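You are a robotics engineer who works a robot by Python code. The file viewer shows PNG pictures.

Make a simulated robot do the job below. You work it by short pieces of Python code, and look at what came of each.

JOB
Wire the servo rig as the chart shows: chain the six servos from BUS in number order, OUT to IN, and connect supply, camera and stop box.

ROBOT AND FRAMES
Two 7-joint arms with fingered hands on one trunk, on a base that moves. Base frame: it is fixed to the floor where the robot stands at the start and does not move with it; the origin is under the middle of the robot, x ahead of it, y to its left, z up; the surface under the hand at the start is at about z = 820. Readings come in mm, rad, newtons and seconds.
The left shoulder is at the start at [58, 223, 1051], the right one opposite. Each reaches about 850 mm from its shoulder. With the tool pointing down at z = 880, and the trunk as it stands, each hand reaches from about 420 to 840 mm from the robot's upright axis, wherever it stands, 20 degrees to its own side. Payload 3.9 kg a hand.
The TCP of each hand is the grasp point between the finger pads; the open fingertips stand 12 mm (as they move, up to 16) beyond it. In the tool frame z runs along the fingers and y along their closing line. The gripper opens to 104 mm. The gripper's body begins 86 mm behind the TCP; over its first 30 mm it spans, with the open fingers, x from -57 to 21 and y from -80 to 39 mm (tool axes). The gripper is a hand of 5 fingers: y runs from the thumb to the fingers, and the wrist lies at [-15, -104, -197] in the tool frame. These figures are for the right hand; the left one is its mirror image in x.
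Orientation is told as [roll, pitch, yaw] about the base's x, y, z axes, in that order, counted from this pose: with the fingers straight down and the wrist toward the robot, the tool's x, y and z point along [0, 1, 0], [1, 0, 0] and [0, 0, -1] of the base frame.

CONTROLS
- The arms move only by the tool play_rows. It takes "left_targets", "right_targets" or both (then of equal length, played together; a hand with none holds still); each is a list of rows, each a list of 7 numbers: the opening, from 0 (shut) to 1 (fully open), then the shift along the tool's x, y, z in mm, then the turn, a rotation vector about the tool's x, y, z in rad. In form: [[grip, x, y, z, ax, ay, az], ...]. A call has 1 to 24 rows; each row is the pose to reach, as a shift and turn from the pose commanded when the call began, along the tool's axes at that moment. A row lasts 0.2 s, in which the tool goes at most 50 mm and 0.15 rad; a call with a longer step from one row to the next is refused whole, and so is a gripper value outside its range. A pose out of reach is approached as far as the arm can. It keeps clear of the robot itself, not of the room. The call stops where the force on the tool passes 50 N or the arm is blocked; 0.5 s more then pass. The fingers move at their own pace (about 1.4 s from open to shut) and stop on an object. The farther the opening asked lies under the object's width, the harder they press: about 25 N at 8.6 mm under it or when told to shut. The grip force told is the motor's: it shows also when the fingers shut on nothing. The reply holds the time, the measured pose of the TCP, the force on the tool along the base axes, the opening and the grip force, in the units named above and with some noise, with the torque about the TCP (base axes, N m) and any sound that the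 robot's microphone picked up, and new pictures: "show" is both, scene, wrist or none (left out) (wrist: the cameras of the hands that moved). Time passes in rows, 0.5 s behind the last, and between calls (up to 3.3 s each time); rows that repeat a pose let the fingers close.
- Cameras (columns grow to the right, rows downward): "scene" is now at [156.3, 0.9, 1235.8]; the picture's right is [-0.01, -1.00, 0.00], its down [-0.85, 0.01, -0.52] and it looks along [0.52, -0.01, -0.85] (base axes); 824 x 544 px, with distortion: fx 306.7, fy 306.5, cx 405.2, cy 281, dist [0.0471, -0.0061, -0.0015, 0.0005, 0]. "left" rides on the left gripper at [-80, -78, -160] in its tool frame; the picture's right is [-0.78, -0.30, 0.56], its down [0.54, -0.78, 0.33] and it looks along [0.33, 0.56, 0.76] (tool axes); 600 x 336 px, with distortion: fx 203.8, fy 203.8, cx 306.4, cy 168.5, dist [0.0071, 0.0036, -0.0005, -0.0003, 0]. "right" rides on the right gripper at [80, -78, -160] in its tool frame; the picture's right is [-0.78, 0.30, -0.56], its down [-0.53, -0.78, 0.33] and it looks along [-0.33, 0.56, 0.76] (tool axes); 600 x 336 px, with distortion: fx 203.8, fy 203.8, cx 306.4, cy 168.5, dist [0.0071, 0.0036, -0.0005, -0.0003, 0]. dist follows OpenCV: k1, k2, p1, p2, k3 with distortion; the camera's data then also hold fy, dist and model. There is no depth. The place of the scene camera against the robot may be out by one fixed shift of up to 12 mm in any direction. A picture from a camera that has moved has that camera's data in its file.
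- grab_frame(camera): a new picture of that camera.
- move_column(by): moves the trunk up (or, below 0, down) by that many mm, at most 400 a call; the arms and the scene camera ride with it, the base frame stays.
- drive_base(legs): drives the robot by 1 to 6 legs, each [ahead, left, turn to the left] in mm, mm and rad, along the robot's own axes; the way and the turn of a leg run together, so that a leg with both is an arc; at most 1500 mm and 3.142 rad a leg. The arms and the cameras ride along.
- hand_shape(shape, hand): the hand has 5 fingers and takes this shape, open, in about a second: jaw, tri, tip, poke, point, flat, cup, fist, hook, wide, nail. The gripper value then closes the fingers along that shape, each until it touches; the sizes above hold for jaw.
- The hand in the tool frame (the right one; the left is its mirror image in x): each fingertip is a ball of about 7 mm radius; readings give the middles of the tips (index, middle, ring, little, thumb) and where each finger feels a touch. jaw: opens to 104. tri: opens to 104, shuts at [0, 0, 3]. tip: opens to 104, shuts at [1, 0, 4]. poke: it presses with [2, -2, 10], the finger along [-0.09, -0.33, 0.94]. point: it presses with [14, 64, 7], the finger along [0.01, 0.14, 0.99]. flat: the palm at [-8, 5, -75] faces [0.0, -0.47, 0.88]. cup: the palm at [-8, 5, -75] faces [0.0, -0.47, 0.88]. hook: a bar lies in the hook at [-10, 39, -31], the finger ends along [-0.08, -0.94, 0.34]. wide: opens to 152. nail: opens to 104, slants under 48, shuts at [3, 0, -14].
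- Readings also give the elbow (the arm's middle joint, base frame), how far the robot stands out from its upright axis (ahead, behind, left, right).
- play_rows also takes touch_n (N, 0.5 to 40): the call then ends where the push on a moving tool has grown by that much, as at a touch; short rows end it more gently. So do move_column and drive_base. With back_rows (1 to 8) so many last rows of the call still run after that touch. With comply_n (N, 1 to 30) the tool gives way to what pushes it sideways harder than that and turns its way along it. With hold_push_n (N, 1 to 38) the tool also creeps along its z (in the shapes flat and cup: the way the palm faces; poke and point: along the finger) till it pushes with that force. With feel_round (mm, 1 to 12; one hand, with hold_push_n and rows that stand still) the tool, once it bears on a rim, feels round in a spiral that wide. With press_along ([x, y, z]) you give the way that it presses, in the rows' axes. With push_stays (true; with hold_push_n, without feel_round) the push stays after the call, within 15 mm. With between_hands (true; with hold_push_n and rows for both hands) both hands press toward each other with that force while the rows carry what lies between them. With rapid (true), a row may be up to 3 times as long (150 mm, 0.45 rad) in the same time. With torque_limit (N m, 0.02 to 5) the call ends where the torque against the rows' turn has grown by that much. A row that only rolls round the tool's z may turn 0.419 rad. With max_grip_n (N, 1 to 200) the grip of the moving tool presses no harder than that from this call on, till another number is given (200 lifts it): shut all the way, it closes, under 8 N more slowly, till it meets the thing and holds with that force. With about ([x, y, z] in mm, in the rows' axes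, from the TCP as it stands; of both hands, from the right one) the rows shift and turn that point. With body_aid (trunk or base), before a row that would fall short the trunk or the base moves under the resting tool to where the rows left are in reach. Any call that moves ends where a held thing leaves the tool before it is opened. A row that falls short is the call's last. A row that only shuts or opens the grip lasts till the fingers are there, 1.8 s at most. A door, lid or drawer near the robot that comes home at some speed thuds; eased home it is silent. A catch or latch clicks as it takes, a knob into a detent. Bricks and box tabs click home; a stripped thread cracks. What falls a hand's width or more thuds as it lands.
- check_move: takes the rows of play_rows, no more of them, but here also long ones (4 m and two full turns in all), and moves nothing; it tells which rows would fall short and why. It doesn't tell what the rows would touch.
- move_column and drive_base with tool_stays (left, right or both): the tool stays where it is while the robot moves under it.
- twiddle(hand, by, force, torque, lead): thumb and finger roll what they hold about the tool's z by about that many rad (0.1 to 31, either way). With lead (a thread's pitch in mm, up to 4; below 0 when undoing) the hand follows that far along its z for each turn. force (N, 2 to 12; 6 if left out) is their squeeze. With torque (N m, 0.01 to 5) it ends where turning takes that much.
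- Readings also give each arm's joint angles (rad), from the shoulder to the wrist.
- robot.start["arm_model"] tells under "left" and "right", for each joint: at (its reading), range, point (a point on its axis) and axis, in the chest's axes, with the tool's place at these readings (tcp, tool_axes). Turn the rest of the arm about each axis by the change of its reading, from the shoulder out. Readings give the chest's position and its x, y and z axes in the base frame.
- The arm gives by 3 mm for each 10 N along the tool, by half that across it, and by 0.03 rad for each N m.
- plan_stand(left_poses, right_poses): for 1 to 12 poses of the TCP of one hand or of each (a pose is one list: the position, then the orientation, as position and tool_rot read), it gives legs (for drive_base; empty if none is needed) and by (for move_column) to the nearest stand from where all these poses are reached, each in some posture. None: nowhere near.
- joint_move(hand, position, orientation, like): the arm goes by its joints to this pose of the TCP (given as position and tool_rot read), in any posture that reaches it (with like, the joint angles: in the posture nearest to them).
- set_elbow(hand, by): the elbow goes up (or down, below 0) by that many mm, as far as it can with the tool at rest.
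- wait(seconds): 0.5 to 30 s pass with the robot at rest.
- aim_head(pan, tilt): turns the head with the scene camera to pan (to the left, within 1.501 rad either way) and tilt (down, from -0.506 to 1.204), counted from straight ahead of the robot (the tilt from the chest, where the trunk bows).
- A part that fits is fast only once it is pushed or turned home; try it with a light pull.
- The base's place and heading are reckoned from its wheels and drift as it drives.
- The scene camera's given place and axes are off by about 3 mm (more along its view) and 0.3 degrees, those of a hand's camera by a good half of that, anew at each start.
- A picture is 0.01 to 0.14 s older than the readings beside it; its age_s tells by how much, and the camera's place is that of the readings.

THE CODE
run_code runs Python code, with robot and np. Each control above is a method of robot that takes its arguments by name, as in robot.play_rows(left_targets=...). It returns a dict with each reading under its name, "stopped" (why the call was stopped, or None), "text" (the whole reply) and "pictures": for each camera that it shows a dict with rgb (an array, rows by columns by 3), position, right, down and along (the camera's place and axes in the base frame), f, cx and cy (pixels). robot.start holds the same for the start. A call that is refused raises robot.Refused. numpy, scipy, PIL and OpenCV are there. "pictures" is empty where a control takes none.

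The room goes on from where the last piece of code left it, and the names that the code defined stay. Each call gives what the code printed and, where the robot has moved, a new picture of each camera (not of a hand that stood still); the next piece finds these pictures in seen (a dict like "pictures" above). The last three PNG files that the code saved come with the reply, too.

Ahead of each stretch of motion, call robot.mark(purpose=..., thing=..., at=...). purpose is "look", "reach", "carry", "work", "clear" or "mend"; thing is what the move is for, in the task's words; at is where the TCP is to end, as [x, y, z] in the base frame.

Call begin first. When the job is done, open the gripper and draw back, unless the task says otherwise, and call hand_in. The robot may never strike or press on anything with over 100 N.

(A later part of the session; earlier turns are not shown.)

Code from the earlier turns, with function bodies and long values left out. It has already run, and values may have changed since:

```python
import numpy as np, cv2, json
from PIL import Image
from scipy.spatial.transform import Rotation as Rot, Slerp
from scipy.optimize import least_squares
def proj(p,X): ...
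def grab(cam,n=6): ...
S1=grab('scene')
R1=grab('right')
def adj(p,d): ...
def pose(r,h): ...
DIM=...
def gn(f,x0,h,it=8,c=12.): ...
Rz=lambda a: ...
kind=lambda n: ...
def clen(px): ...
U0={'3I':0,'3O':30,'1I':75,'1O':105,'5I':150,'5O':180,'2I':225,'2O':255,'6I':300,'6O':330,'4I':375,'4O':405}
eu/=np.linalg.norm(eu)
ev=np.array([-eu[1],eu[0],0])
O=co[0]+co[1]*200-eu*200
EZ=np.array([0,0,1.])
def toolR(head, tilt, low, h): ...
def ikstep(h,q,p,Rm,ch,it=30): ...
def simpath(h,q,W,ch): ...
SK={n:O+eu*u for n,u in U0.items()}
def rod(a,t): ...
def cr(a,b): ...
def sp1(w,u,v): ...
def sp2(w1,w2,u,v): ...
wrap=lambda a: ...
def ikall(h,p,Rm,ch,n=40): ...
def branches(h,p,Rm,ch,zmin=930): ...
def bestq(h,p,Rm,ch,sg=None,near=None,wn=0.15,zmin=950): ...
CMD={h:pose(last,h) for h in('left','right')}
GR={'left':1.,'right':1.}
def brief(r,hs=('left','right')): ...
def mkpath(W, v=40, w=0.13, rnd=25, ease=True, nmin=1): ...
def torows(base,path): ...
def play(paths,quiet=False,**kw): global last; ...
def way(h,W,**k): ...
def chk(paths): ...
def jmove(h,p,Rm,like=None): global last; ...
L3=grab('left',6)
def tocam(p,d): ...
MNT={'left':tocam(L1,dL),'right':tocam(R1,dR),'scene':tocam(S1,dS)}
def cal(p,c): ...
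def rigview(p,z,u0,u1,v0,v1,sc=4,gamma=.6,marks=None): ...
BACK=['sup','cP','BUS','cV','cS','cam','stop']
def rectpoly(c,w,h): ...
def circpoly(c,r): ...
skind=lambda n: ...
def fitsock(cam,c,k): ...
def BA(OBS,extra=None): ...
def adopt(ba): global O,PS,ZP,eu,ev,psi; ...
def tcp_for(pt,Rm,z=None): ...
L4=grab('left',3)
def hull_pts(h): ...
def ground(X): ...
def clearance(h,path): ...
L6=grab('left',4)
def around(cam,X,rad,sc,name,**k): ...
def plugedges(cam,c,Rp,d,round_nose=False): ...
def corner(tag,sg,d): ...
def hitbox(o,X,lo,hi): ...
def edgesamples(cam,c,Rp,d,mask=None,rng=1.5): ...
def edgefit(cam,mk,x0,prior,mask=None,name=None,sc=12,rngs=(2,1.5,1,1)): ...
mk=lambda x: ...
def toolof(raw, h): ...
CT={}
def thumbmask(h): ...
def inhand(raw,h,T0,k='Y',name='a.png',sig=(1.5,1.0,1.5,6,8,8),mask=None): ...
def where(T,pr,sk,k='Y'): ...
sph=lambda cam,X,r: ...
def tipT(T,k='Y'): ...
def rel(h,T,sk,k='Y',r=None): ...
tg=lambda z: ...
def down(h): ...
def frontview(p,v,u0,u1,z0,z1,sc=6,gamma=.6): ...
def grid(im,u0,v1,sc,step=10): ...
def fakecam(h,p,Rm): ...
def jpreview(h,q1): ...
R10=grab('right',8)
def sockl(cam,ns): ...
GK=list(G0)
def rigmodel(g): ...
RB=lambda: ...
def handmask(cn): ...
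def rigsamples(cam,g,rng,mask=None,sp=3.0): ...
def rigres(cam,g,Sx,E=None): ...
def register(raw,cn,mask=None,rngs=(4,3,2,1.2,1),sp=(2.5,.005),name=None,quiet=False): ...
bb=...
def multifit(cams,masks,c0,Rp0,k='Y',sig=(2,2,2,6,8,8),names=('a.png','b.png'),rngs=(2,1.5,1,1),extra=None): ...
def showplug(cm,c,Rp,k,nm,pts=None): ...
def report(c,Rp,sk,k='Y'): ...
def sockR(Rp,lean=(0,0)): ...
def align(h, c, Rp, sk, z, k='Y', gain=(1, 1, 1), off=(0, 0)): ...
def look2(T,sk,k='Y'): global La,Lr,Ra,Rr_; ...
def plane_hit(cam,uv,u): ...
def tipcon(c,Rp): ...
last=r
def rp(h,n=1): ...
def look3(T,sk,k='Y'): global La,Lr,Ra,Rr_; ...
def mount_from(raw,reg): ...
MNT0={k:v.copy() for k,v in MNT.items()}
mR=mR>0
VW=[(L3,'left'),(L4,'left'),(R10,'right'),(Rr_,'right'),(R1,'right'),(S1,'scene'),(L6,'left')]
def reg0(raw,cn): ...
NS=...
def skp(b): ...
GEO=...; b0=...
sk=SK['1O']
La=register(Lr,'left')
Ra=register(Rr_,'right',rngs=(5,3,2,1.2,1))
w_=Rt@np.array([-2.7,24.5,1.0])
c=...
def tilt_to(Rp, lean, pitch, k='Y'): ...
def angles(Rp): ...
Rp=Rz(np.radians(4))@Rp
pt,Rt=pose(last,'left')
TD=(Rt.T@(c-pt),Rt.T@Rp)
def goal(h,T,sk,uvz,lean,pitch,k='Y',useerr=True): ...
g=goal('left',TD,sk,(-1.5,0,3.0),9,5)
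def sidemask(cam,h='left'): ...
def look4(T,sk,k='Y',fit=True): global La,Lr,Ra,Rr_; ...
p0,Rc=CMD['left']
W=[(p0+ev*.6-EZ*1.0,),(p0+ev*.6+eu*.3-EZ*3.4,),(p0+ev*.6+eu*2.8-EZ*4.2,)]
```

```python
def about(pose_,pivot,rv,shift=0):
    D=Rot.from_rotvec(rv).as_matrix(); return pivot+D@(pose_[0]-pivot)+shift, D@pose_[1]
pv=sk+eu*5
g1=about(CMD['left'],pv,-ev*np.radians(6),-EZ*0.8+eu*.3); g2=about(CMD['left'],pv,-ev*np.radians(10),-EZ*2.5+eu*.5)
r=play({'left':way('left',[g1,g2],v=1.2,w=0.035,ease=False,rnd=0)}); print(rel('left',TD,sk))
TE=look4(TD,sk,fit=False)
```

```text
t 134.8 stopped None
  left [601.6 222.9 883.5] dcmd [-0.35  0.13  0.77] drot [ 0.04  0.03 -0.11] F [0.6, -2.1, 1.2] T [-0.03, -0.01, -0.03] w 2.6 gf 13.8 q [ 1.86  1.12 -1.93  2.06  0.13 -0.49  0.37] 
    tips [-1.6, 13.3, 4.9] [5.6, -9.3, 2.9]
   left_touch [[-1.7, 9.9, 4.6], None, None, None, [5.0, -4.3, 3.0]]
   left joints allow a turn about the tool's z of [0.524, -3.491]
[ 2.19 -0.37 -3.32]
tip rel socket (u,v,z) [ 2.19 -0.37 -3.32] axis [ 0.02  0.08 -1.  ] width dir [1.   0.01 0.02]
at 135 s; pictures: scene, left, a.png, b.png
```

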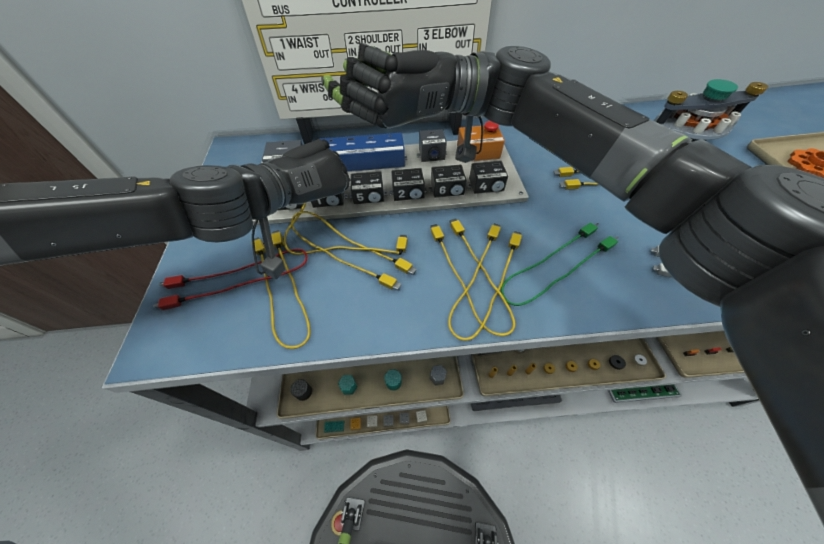

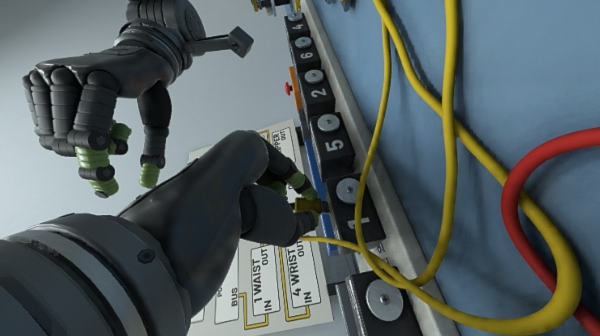

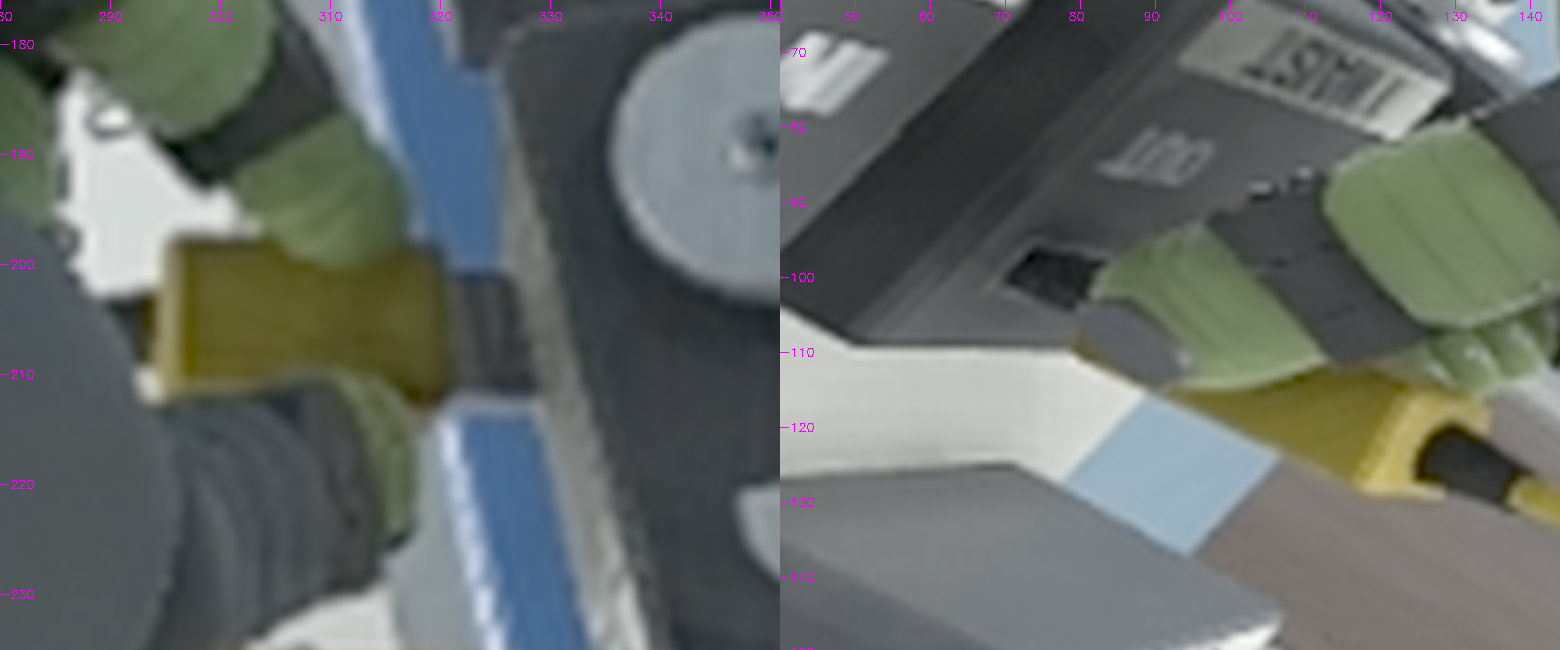

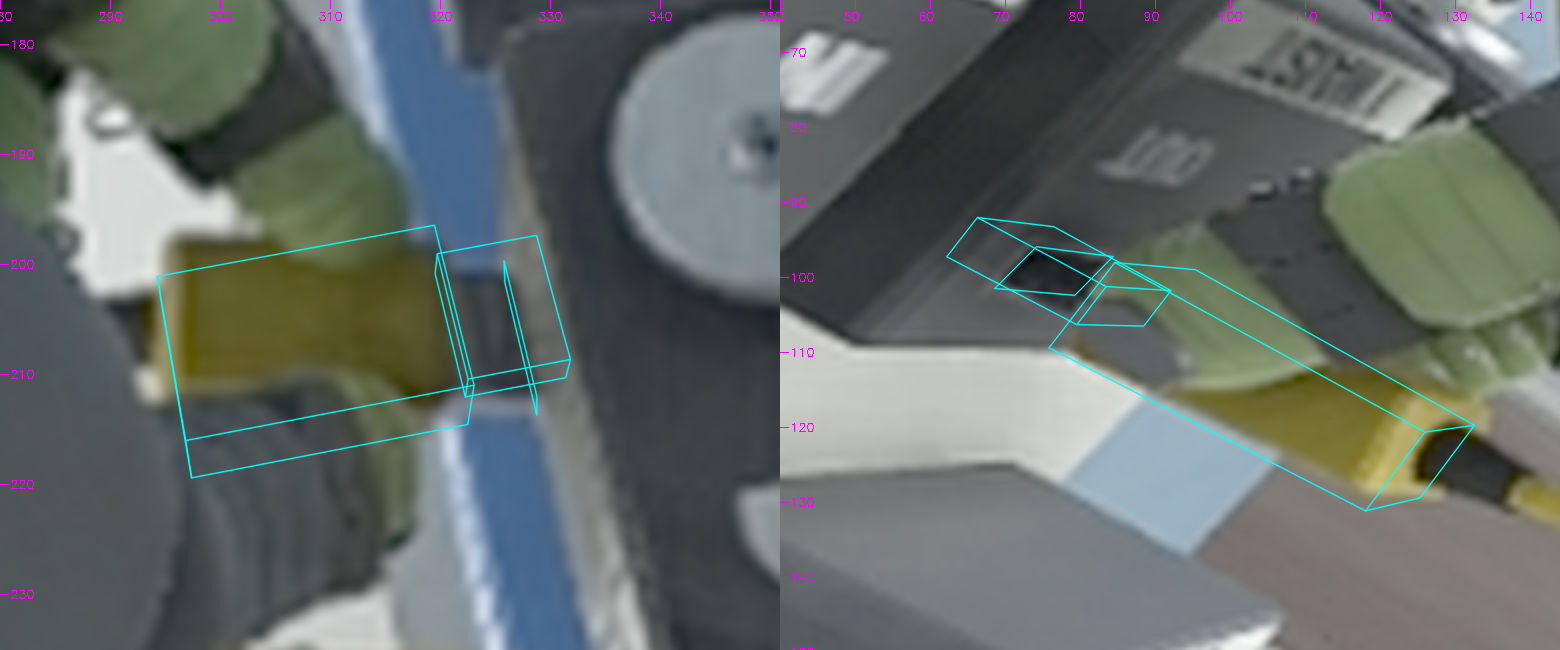

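```python
p0,Rc=CMD['left']
r=play({'left':way('left',[(p0-eu*2.6-EZ*0.6+ev*.6,),(p0-eu*3.0-EZ*2.2+ev*1.0,)],v=0.8,ease=False,rnd=0)},max_grip_n=15); print(rel('left',TD,sk))
TE=look4(TD,sk,fit=False)
```

```text
t 136.3 stopped None
  left [602.9 225.2 882. ] dcmd [ 0.7  -0.72  1.47] drot [-0.04 -0.11 -0.21] F [-1.4, -2.6, 4.6] T [-0.05, -0.04, 0.01] w 2.1 gf 15.3 q [ 1.85  1.12 -1.92  2.06  0.13 -0.48  0.37] 
    tips [-3.4, 13.1, 5.3] [4.8, -9.3, 3.0]
   left_touch [[-2.1, 10.7, 5.1], None, None, None, [4.0, -4.5, 3.4]]
   left joints allow a turn about the tool's z of [0.524, -3.491]
[ 0.33  1.49 -4.79]
tip rel socket (u,v,z) [ 0.33  1.49 -4.79] axis [ 0.02  0.09 -1.  ] width dir [1.   0.01 0.02]
at 136 s; pictures: scene, a.png, b.png
```

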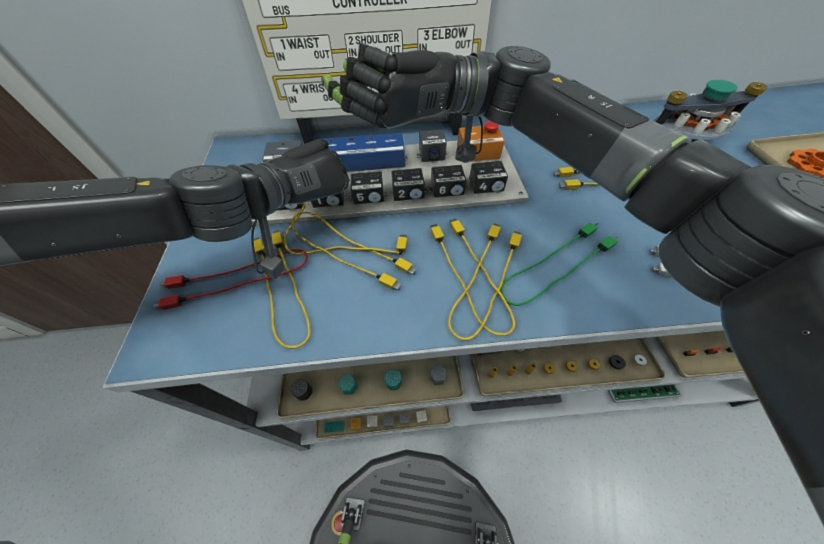

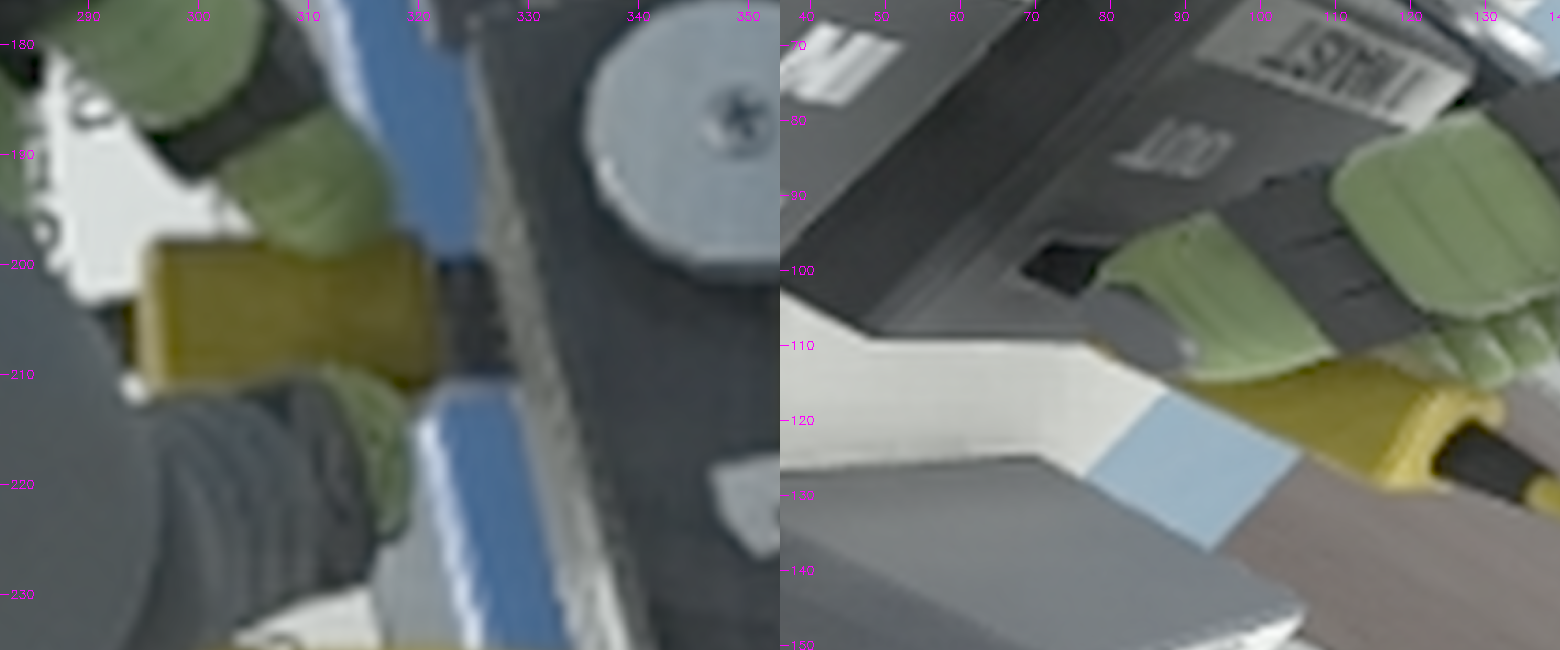

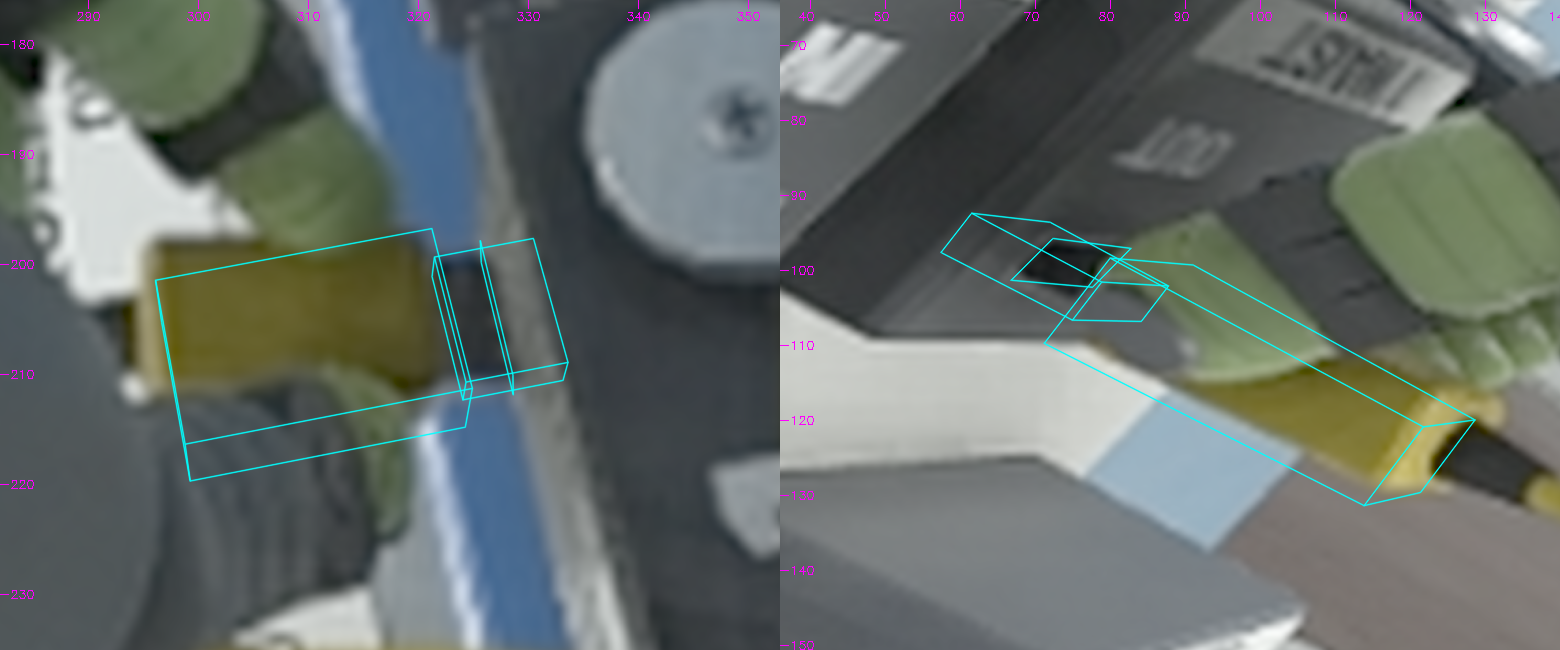

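```python
p0,Rc=CMD['left']
r=play({'left':way('left',[(p0-eu*1.0+EZ*2.2,),(p0-eu*3.2+EZ*3.4+ev*.3,)],v=1.0,ease=False,rnd=0)}); print(rel('left',TD,sk))
TE=look4(TD,sk,fit=False)
```

```text
t 137.6 stopped None
  left [602.1 225.8 885.1] dcmd [ 0.38 -3.3   1.17] drot [-0.31  0.16 -0.31] F [1.4, -5.6, 2.1] T [-0.09, -0.02, -0.07] w 1.6 gf 14.9 q [ 1.86  1.13 -1.93  2.06  0.14 -0.47  0.36] 
    tips [-3.5, 13.9, 6.1] [2.9, -8.1, 2.9]
   left_touch [[-3.2, 10.4, 5.5], None, None, None, [2.3, -4.2, 2.5]]
   left joints allow a turn about the tool's z of [0.524, -3.491]
[-0.36  0.74 -1.74]
tip rel socket (u,v,z) [-0.36  0.74 -1.74] axis [ 0.02  0.08 -1.  ] width dir [1.   0.01 0.02]
at 138 s; pictures: scene, a.png, b.png
```

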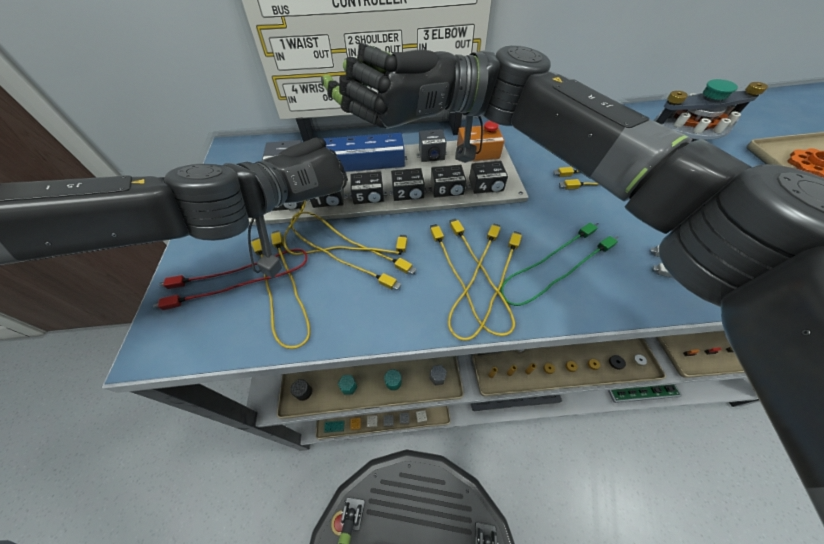

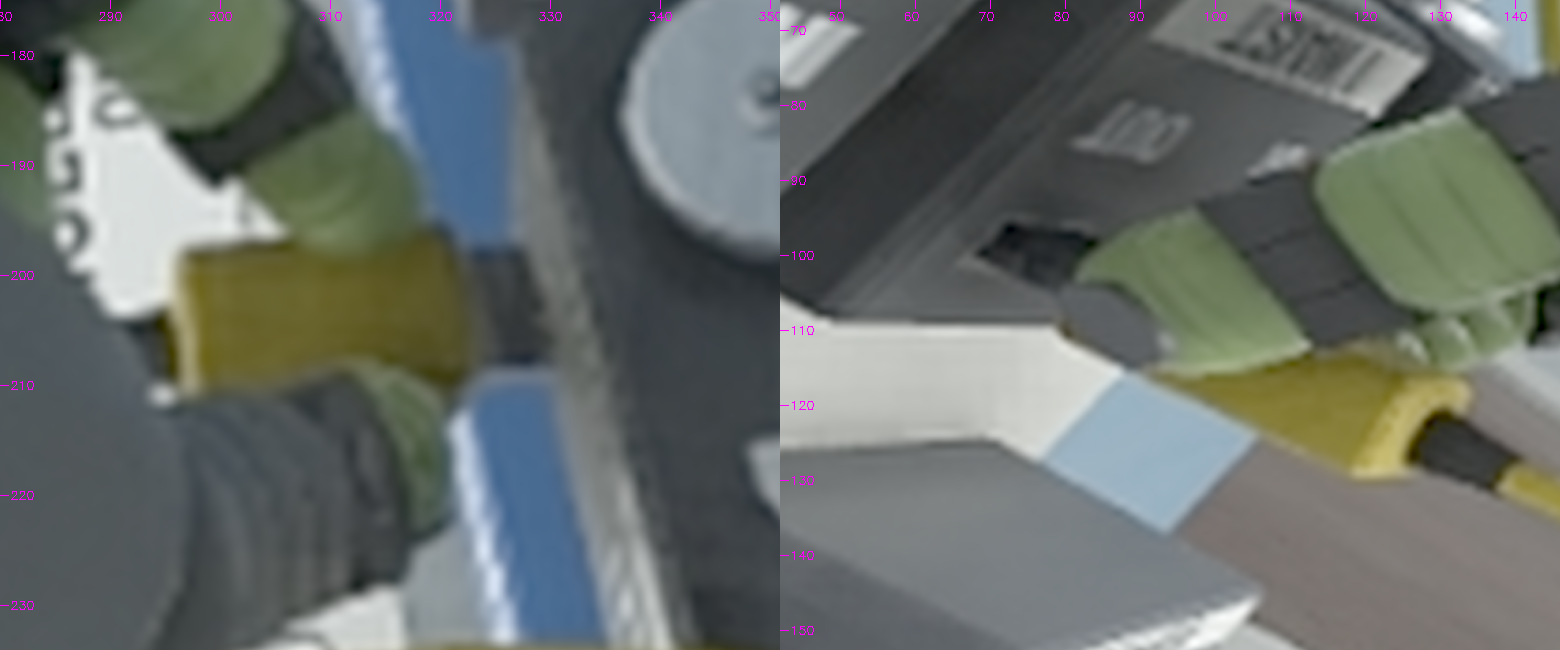

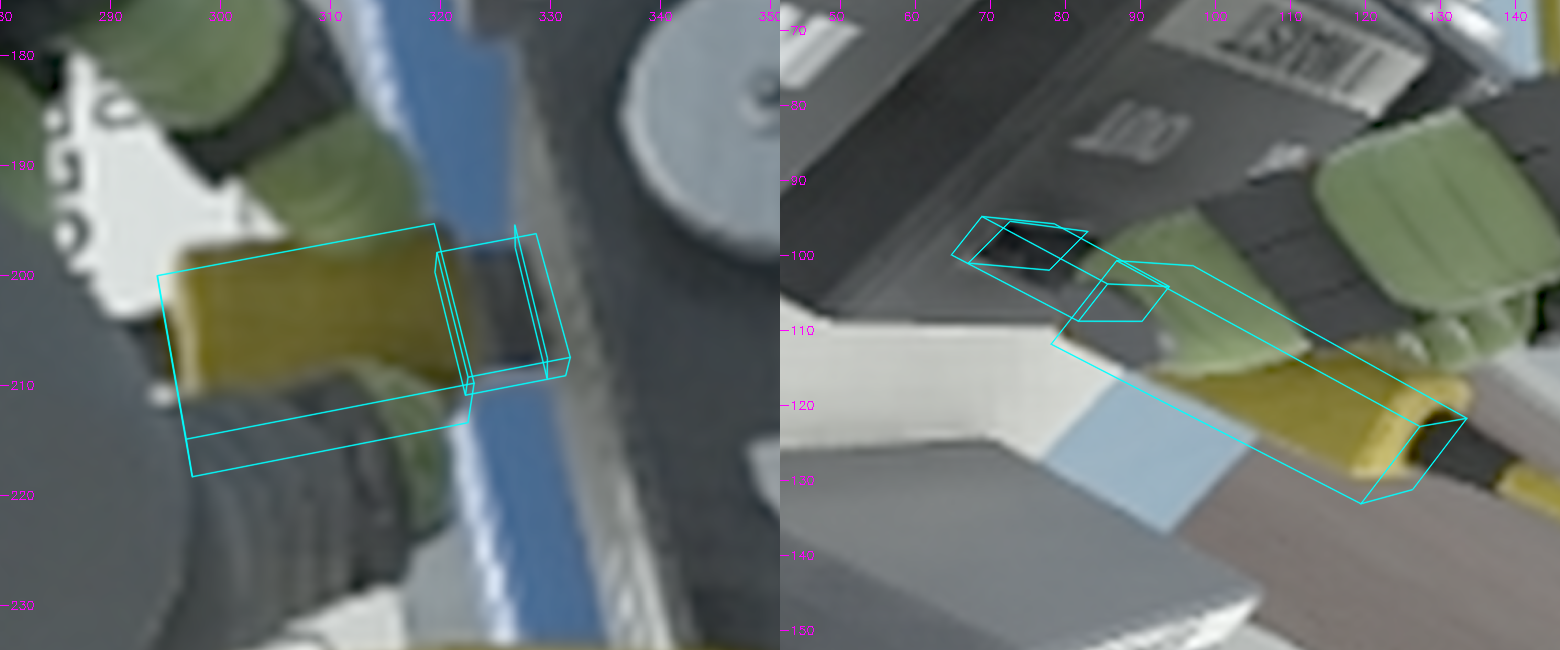

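```python
p0,Rc=CMD['left']
r=play({'left':way('left',[(p0+eu*1.0-EZ*4,),(p0+eu*1.8-EZ*15+ev*1.0,)],v=1.2,ease=False,rnd=0)},max_grip_n=20,touch_n=13); print(rel('left',TD,sk))
TE=look4(TD,sk,fit=False)
```

```text
t 140.8 stopped None
  left [602.7 223.  875.9] dcmd [0. 0. 0.] drot [0. 0. 0.] F [-3.0, -6.9, 12.6] T [-0.05, -0.04, -0.02] w 2.2 gf 20.9 q [ 1.84  1.11 -1.94  2.05  0.05 -0.47  0.43] 
    tips [-1.2, 14.1, 4.0] [9.9, -6.9, 1.1]
   left_touch [[1.2, 12.4, 4.4], None, None, None, [7.8, -2.3, 1.9]]
   left joints allow a turn about the tool's z of [0.524, -3.665]
[  2.53   0.89 -10.79]
tip rel socket (u,v,z) [  2.53   0.89 -10.79] axis [ 0.02  0.09 -0.99] width dir [1.   0.   0.02]
at 141 s; pictures: scene, left, a.png, b.png
```

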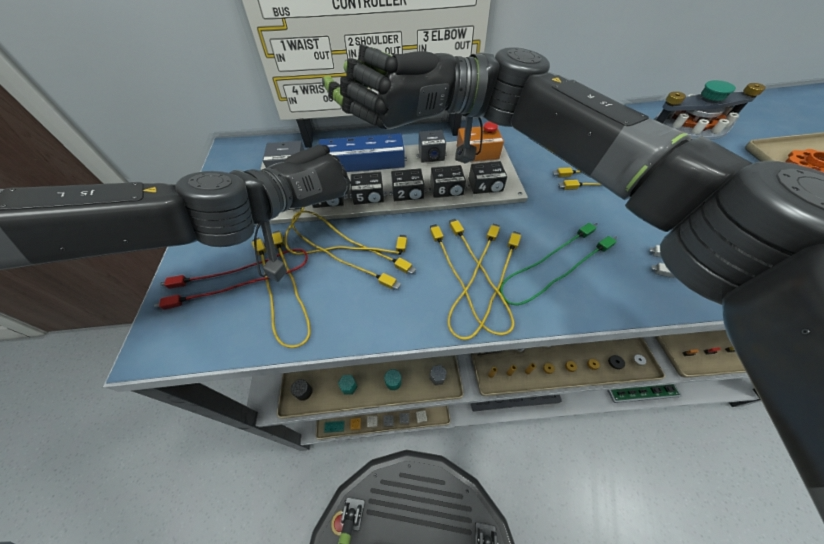

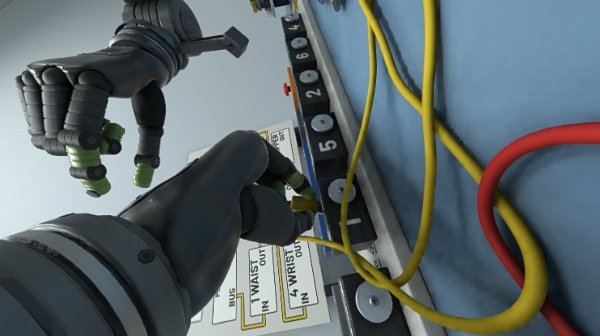

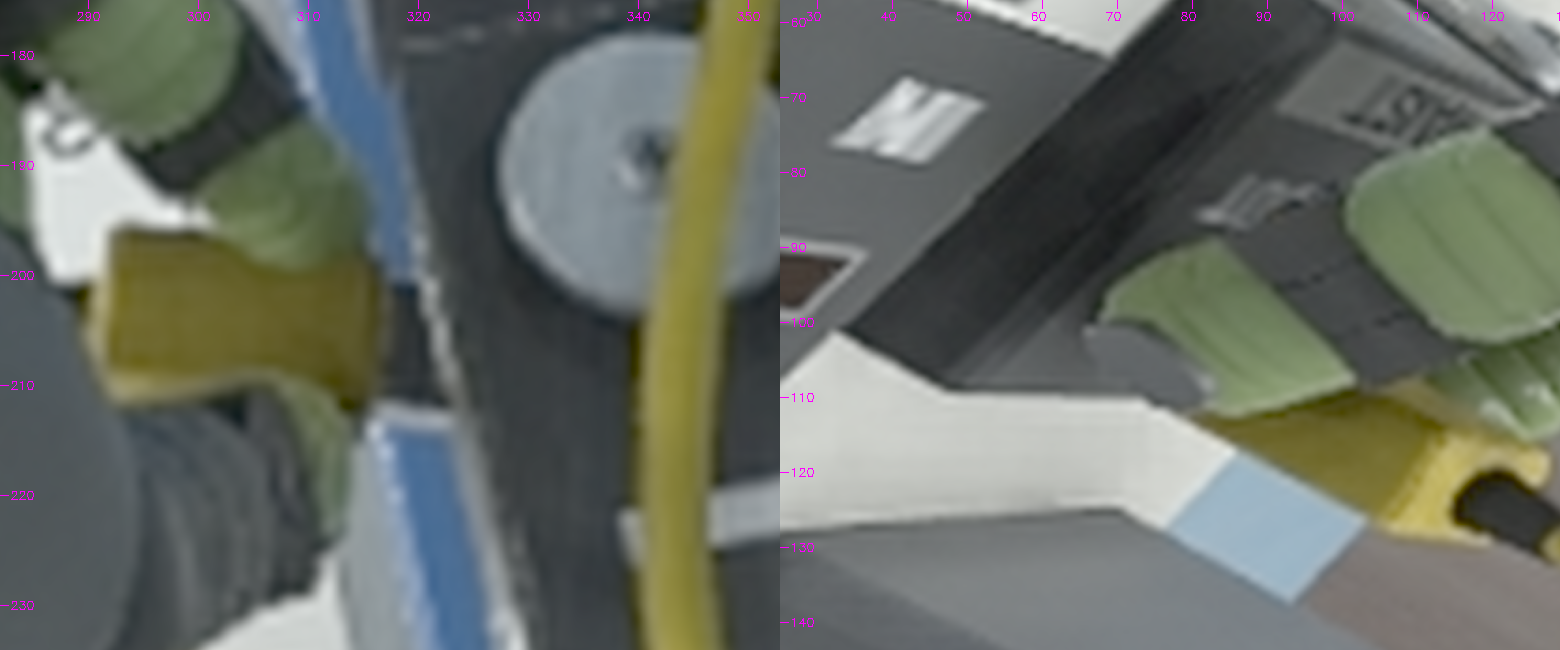

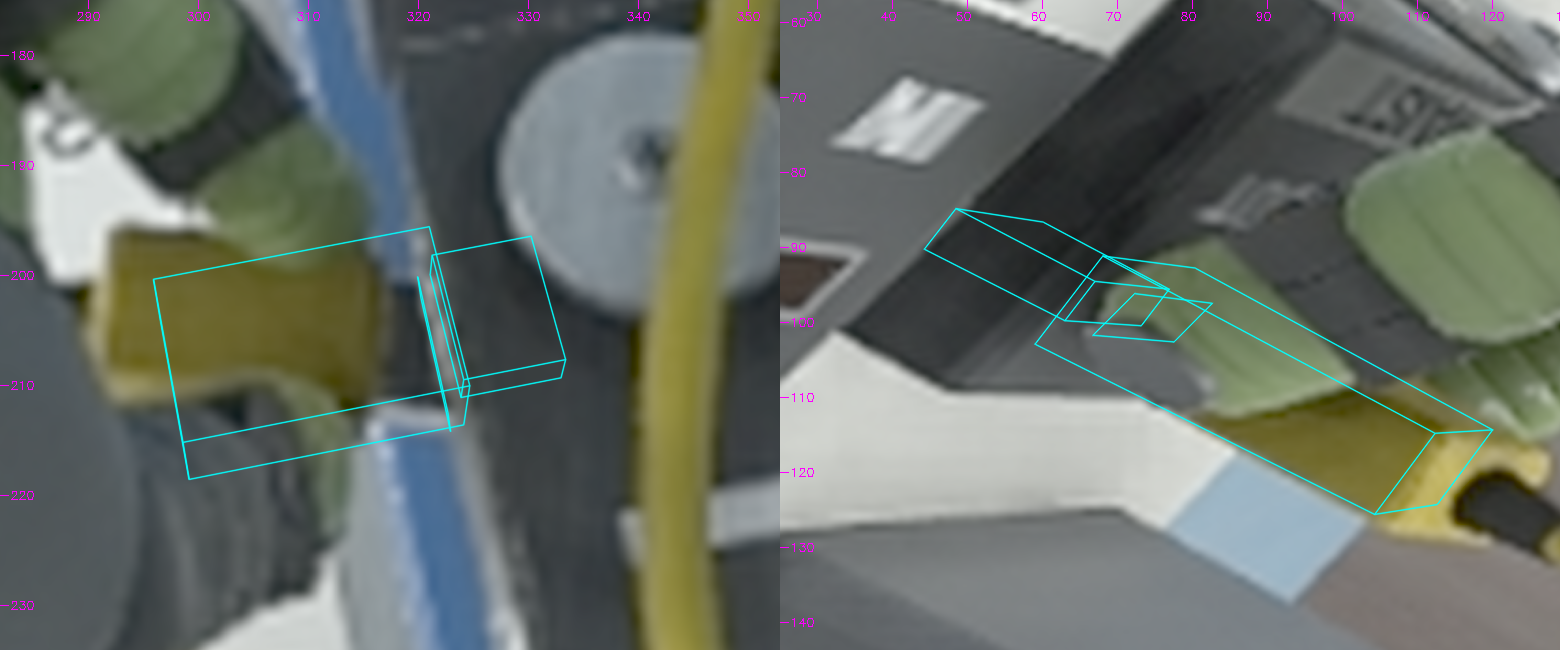

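```python
p0,Rc=CMD['left']
g=about((p0,Rc),sk-EZ*9,-ev*np.radians(4),EZ*8.0-eu*1.8)
robot.mark(purpose="mend", thing="yellow lead plug into servo 1 OUT", at=list(map(float,g[0])))
r=play({'left':way('left',[(p0+EZ*4-eu*.5,),g],v=1.8,w=0.03,ease=False,rnd=0)+[(*g,0.)]*2},max_grip_n=12); print(rel('left',TD,sk))
TE=look4(TD,sk,fit=False)
```

```text
t 142.3 stopped None
  left [601.3 227.8 878.5] dcmd [-0.67  1.85 -5.27] drot [0.33 0.61 0.09] F [-1.4, -5.9, 4.5] T [-0.05, -0.04, -0.09] w 2.5 gf 12.0 q [ 1.79  1.15 -1.89  2.05  0.   -0.44  0.5 ] 
    tips [-0.5, 15.9, 6.2] [6.2, -7.1, 1.8]
   left_mean force [-1.17, -5.94, 4.52]
   left_touch [[0.9, 13.4, 5.0], None, None, None, [4.8, -3.2, 2.7]]
   right_mean force [-0.24, 0.37, 0.23]
   left joints allow a turn about the tool's z of [0.524, -3.665]
[-1.28  0.52 -8.03]
tip rel socket (u,v,z) [-1.28  0.52 -8.03] axis [ 0.08  0.09 -0.99] width dir [1.   0.01 0.09]
at 142 s; pictures: scene, left, a.png, b.png
```

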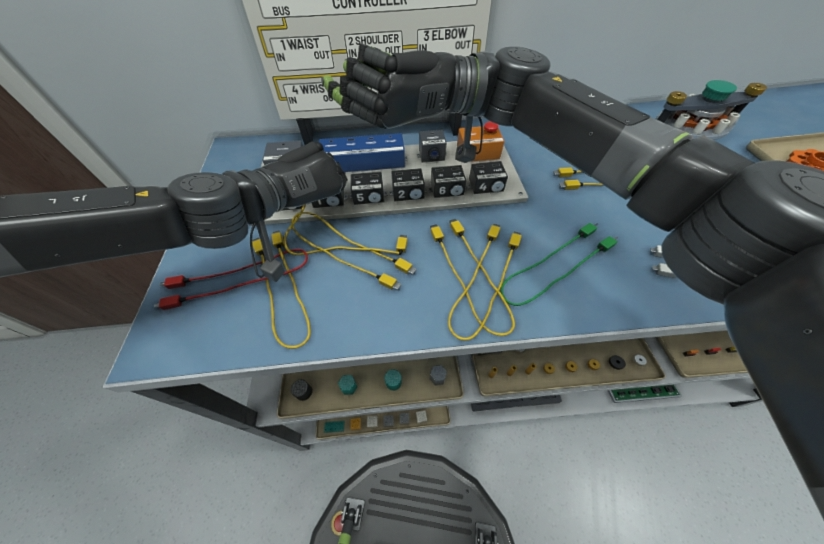

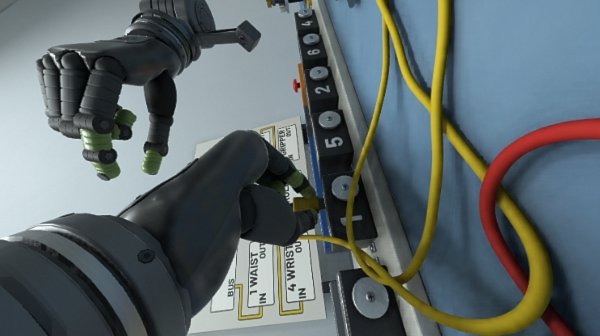

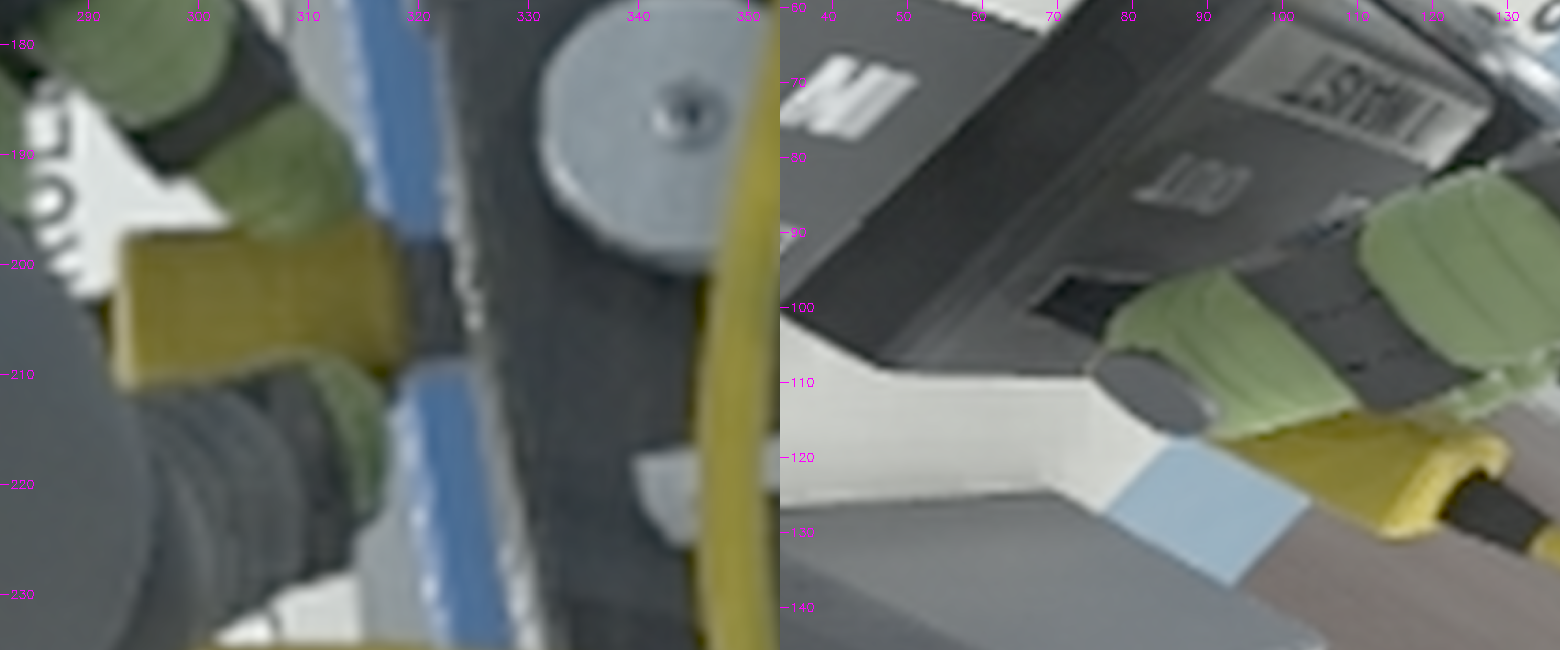

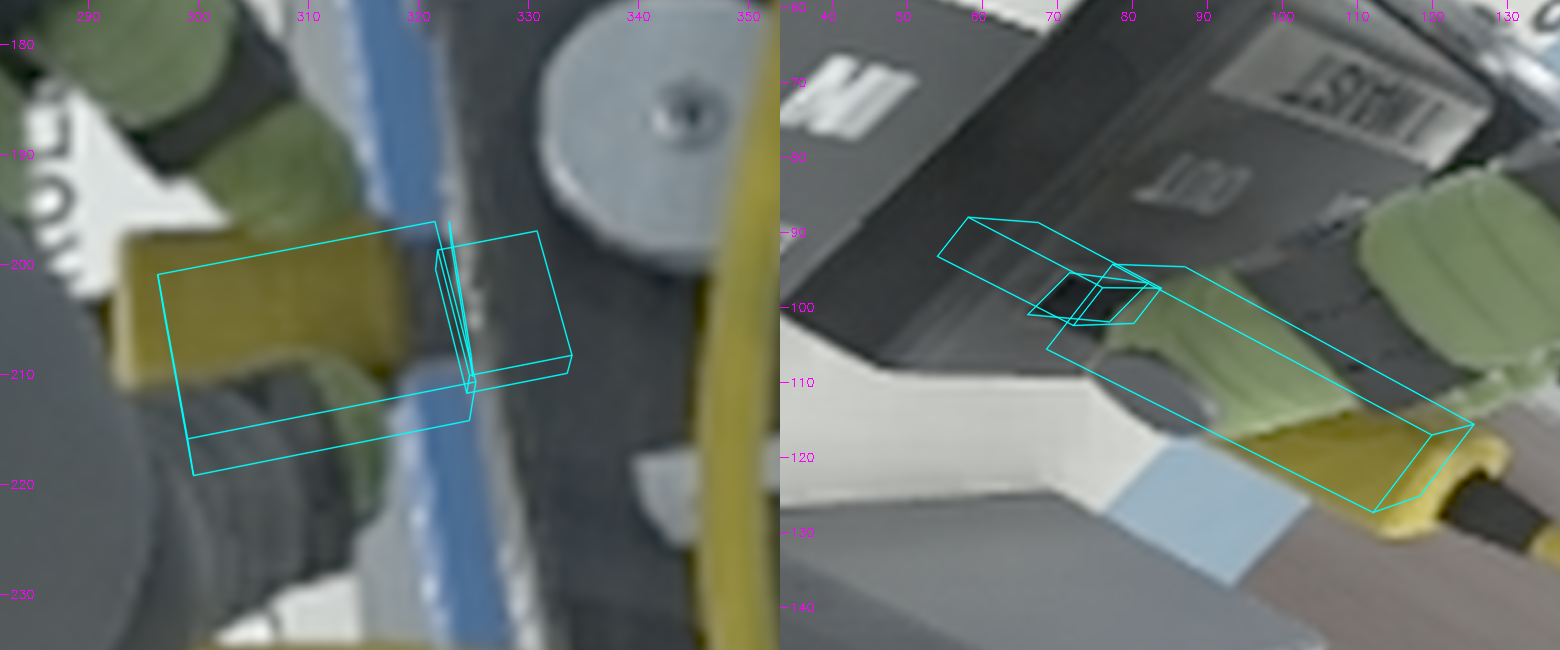

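```python
# true commanded pose (my record was reset too early)
import inspect
def play(paths,quiet=False,**kw):
    global last
    n=max(len(p) for p in paths.values()); paths={h:p+[p[-1]]*(n-len(p)) for h,p in paths.items()}
    nch=int(np.ceil(n/24)); cut=np.linspace(0,n,nch+1).round().astype(int)
    for a,b in zip(cut[:-1],cut[1:]):
        r=robot.play_rows(**{h+'_targets':torows(CMD[h],p[a:b]) for h,p in paths.items()},**kw); last=r
        for h,p in paths.items():
            GR[h]=p[b-1][2]
            if r['stopped'] or 'hold_push_n' in kw or 'comply_n' in kw or np.linalg.norm(pose(r,h)[0]-p[b-1][0])>20: CMD[h]=pose(r,h)
            else: CMD[h]=p[b-1][:2]
        if r['stopped']: break
    if not quiet: brief(r,tuple(paths))
    return r
def truecmd(h):
    c_=robot.check_move(**{h+'_targets':[[GR[h],0,0,0,0,0,0]]}); key=[k for k in c_ if 'fingertips at' in k][0]
    F=np.array(c_[key],float); T=np.array(last[h+'_fingertips']); return (F-T@CMD[h][1].T).mean(0)
print(truecmd('left'),CMD['left'][0]); CMD['left']=(truecmd('left'),CMD['left'][1])
p0,Rc=CMD['left']
robot.mark(purpose="work", thing="yellow lead plug into servo 1 OUT", at=list(map(float,p0-EZ*6)))
r=play({'left':way('left',[(p0+eu*3.2-EZ*2.5,)],v=0.8,ease=False,rnd=0)}); print(rel('left',TD,sk))
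TE=look4(TD,sk,fit=False)
```

```text
[603.18 229.71 876.81] [601.97 225.95 883.77]
t 143.6 stopped None
  left [601.6 226.9 878. ] dcmd [-2.35  0.29  3.69] drot [ 0.11  0.36 -0.05] F [-2.0, -3.0, 7.2] T [-0.06, -0.04, -0.12] w 2.5 gf 11.7 q [ 1.77  1.15 -1.88  2.04 -0.02 -0.44  0.51] 
    tips [-1.1, 15.5, 4.8] [8.2, -7.6, 1.2]
   left_touch [[1.0, 12.2, 4.8], None, None, None, [5.5, -3.2, 3.3]]
   left joints allow a turn about the tool's z of [0.524, -3.665]
[-0.21  0.65 -8.47]
tip rel socket (u,v,z) [-0.21  0.65 -8.47] axis [ 0.09  0.09 -0.99] width dir [1.   0.   0.09]
at 144 s; pictures: scene, a.png, b.png
```

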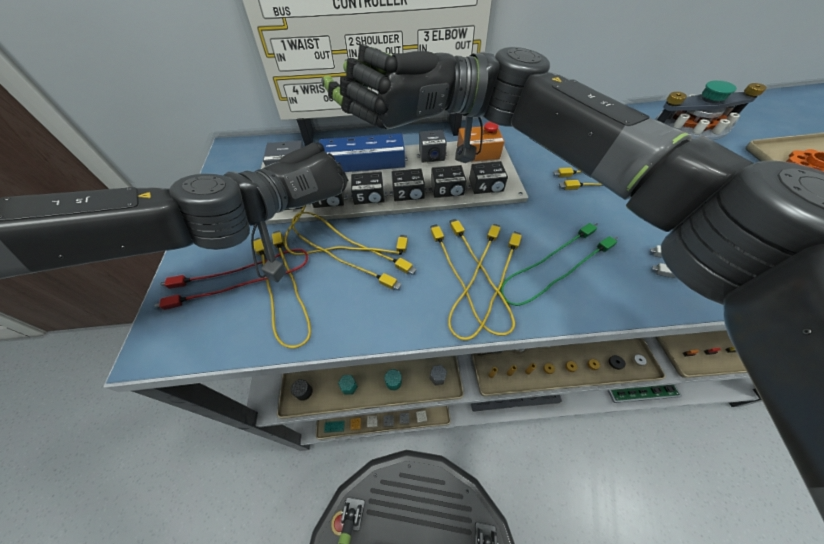

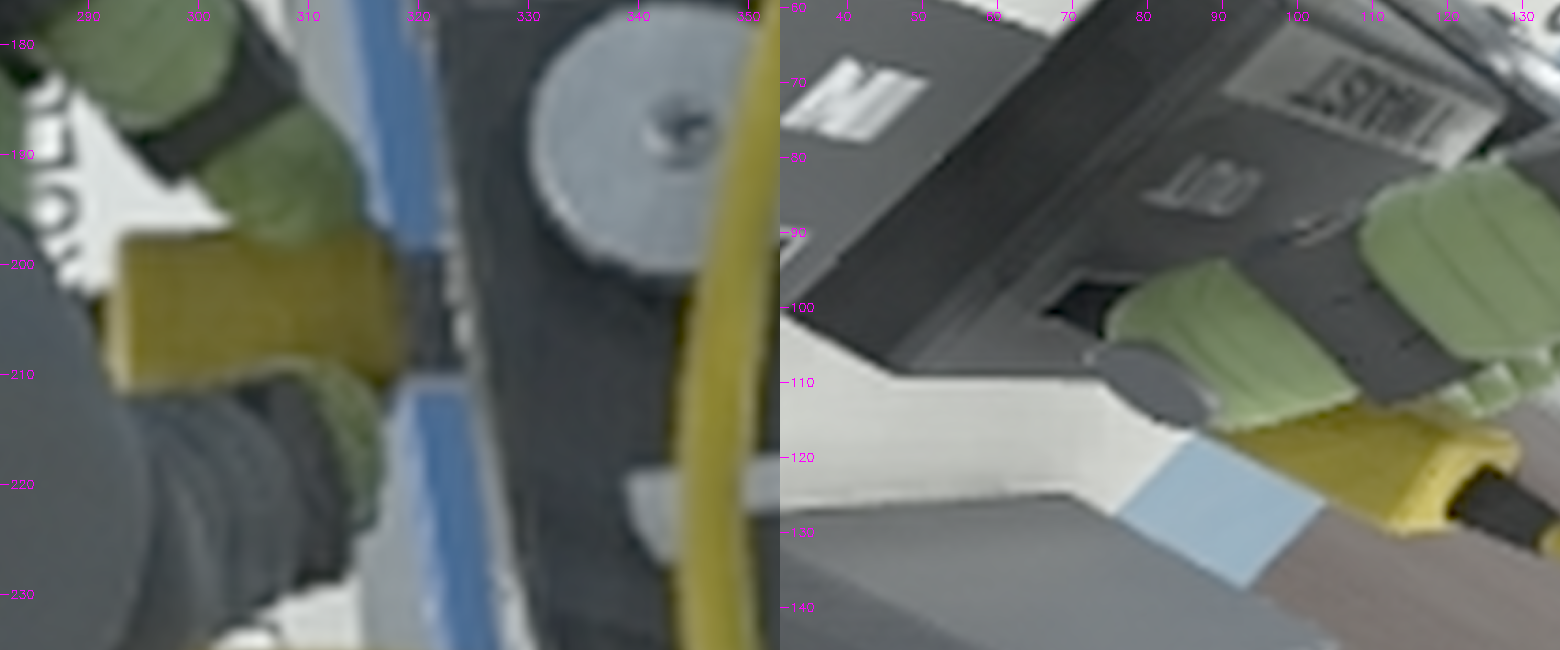

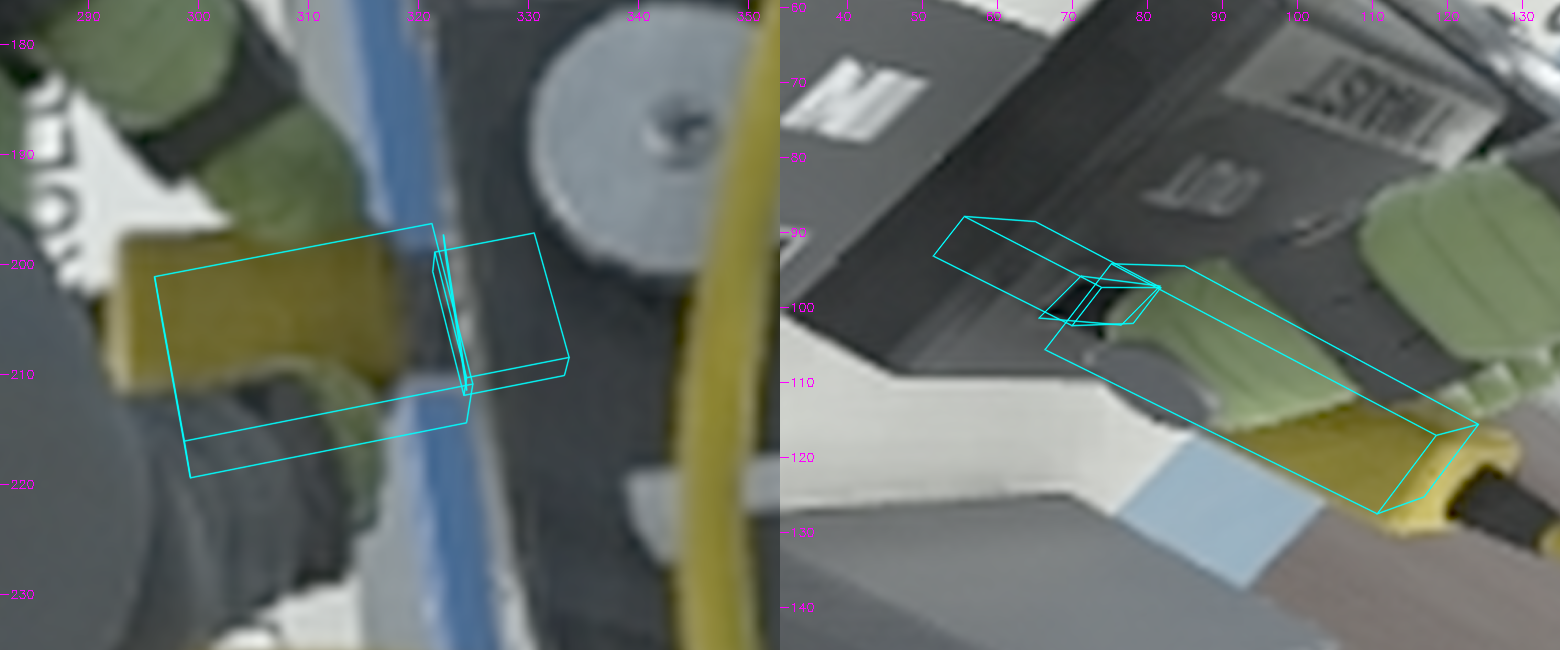

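```python
p0,Rc=CMD['left']
g=about((p0,Rc),pose(last,'left')[0],-ev*np.radians(3),-EZ*7.0-eu*0.8+ev*.5)
print((g[0]+g[1]@CT['left'][0])[2])
r=play({'left':way('left',[g],v=1.2,ease=False,rnd=0)},max_grip_n=15); print(rel('left',TD,sk))
TE=look4(TD,sk,fit=False)
```

```text
856.7962156376113
t 145.1 stopped None
  left [603.3 224.1 874.3] dcmd [-0.99 -3.22  6.94] drot [-0.06  0.17  0.04] F [-3.2, -3.5, 12.5] T [-0.08, -0.08, 0.02] w 1.8 gf 14.2 q [ 1.68  1.15 -1.79  2.03 -0.12 -0.42  0.6 ] 
    tips [-0.8, 14.0, 5.8] [10.2, -5.8, 0.5]
   left_touch [[0.0, 12.4, 5.2], None, None, None, [7.5, -1.1, 1.9]]
   left joints allow a turn about the tool's z of [0.698, -4.189]
[  3.96   1.68 -11.82]
tip rel socket (u,v,z) [  3.96   1.68 -11.82] axis [ 0.14  0.09 -0.98] width dir [0.99 0.   0.14]
at 145 s; pictures: scene, left, a.png, b.png
```

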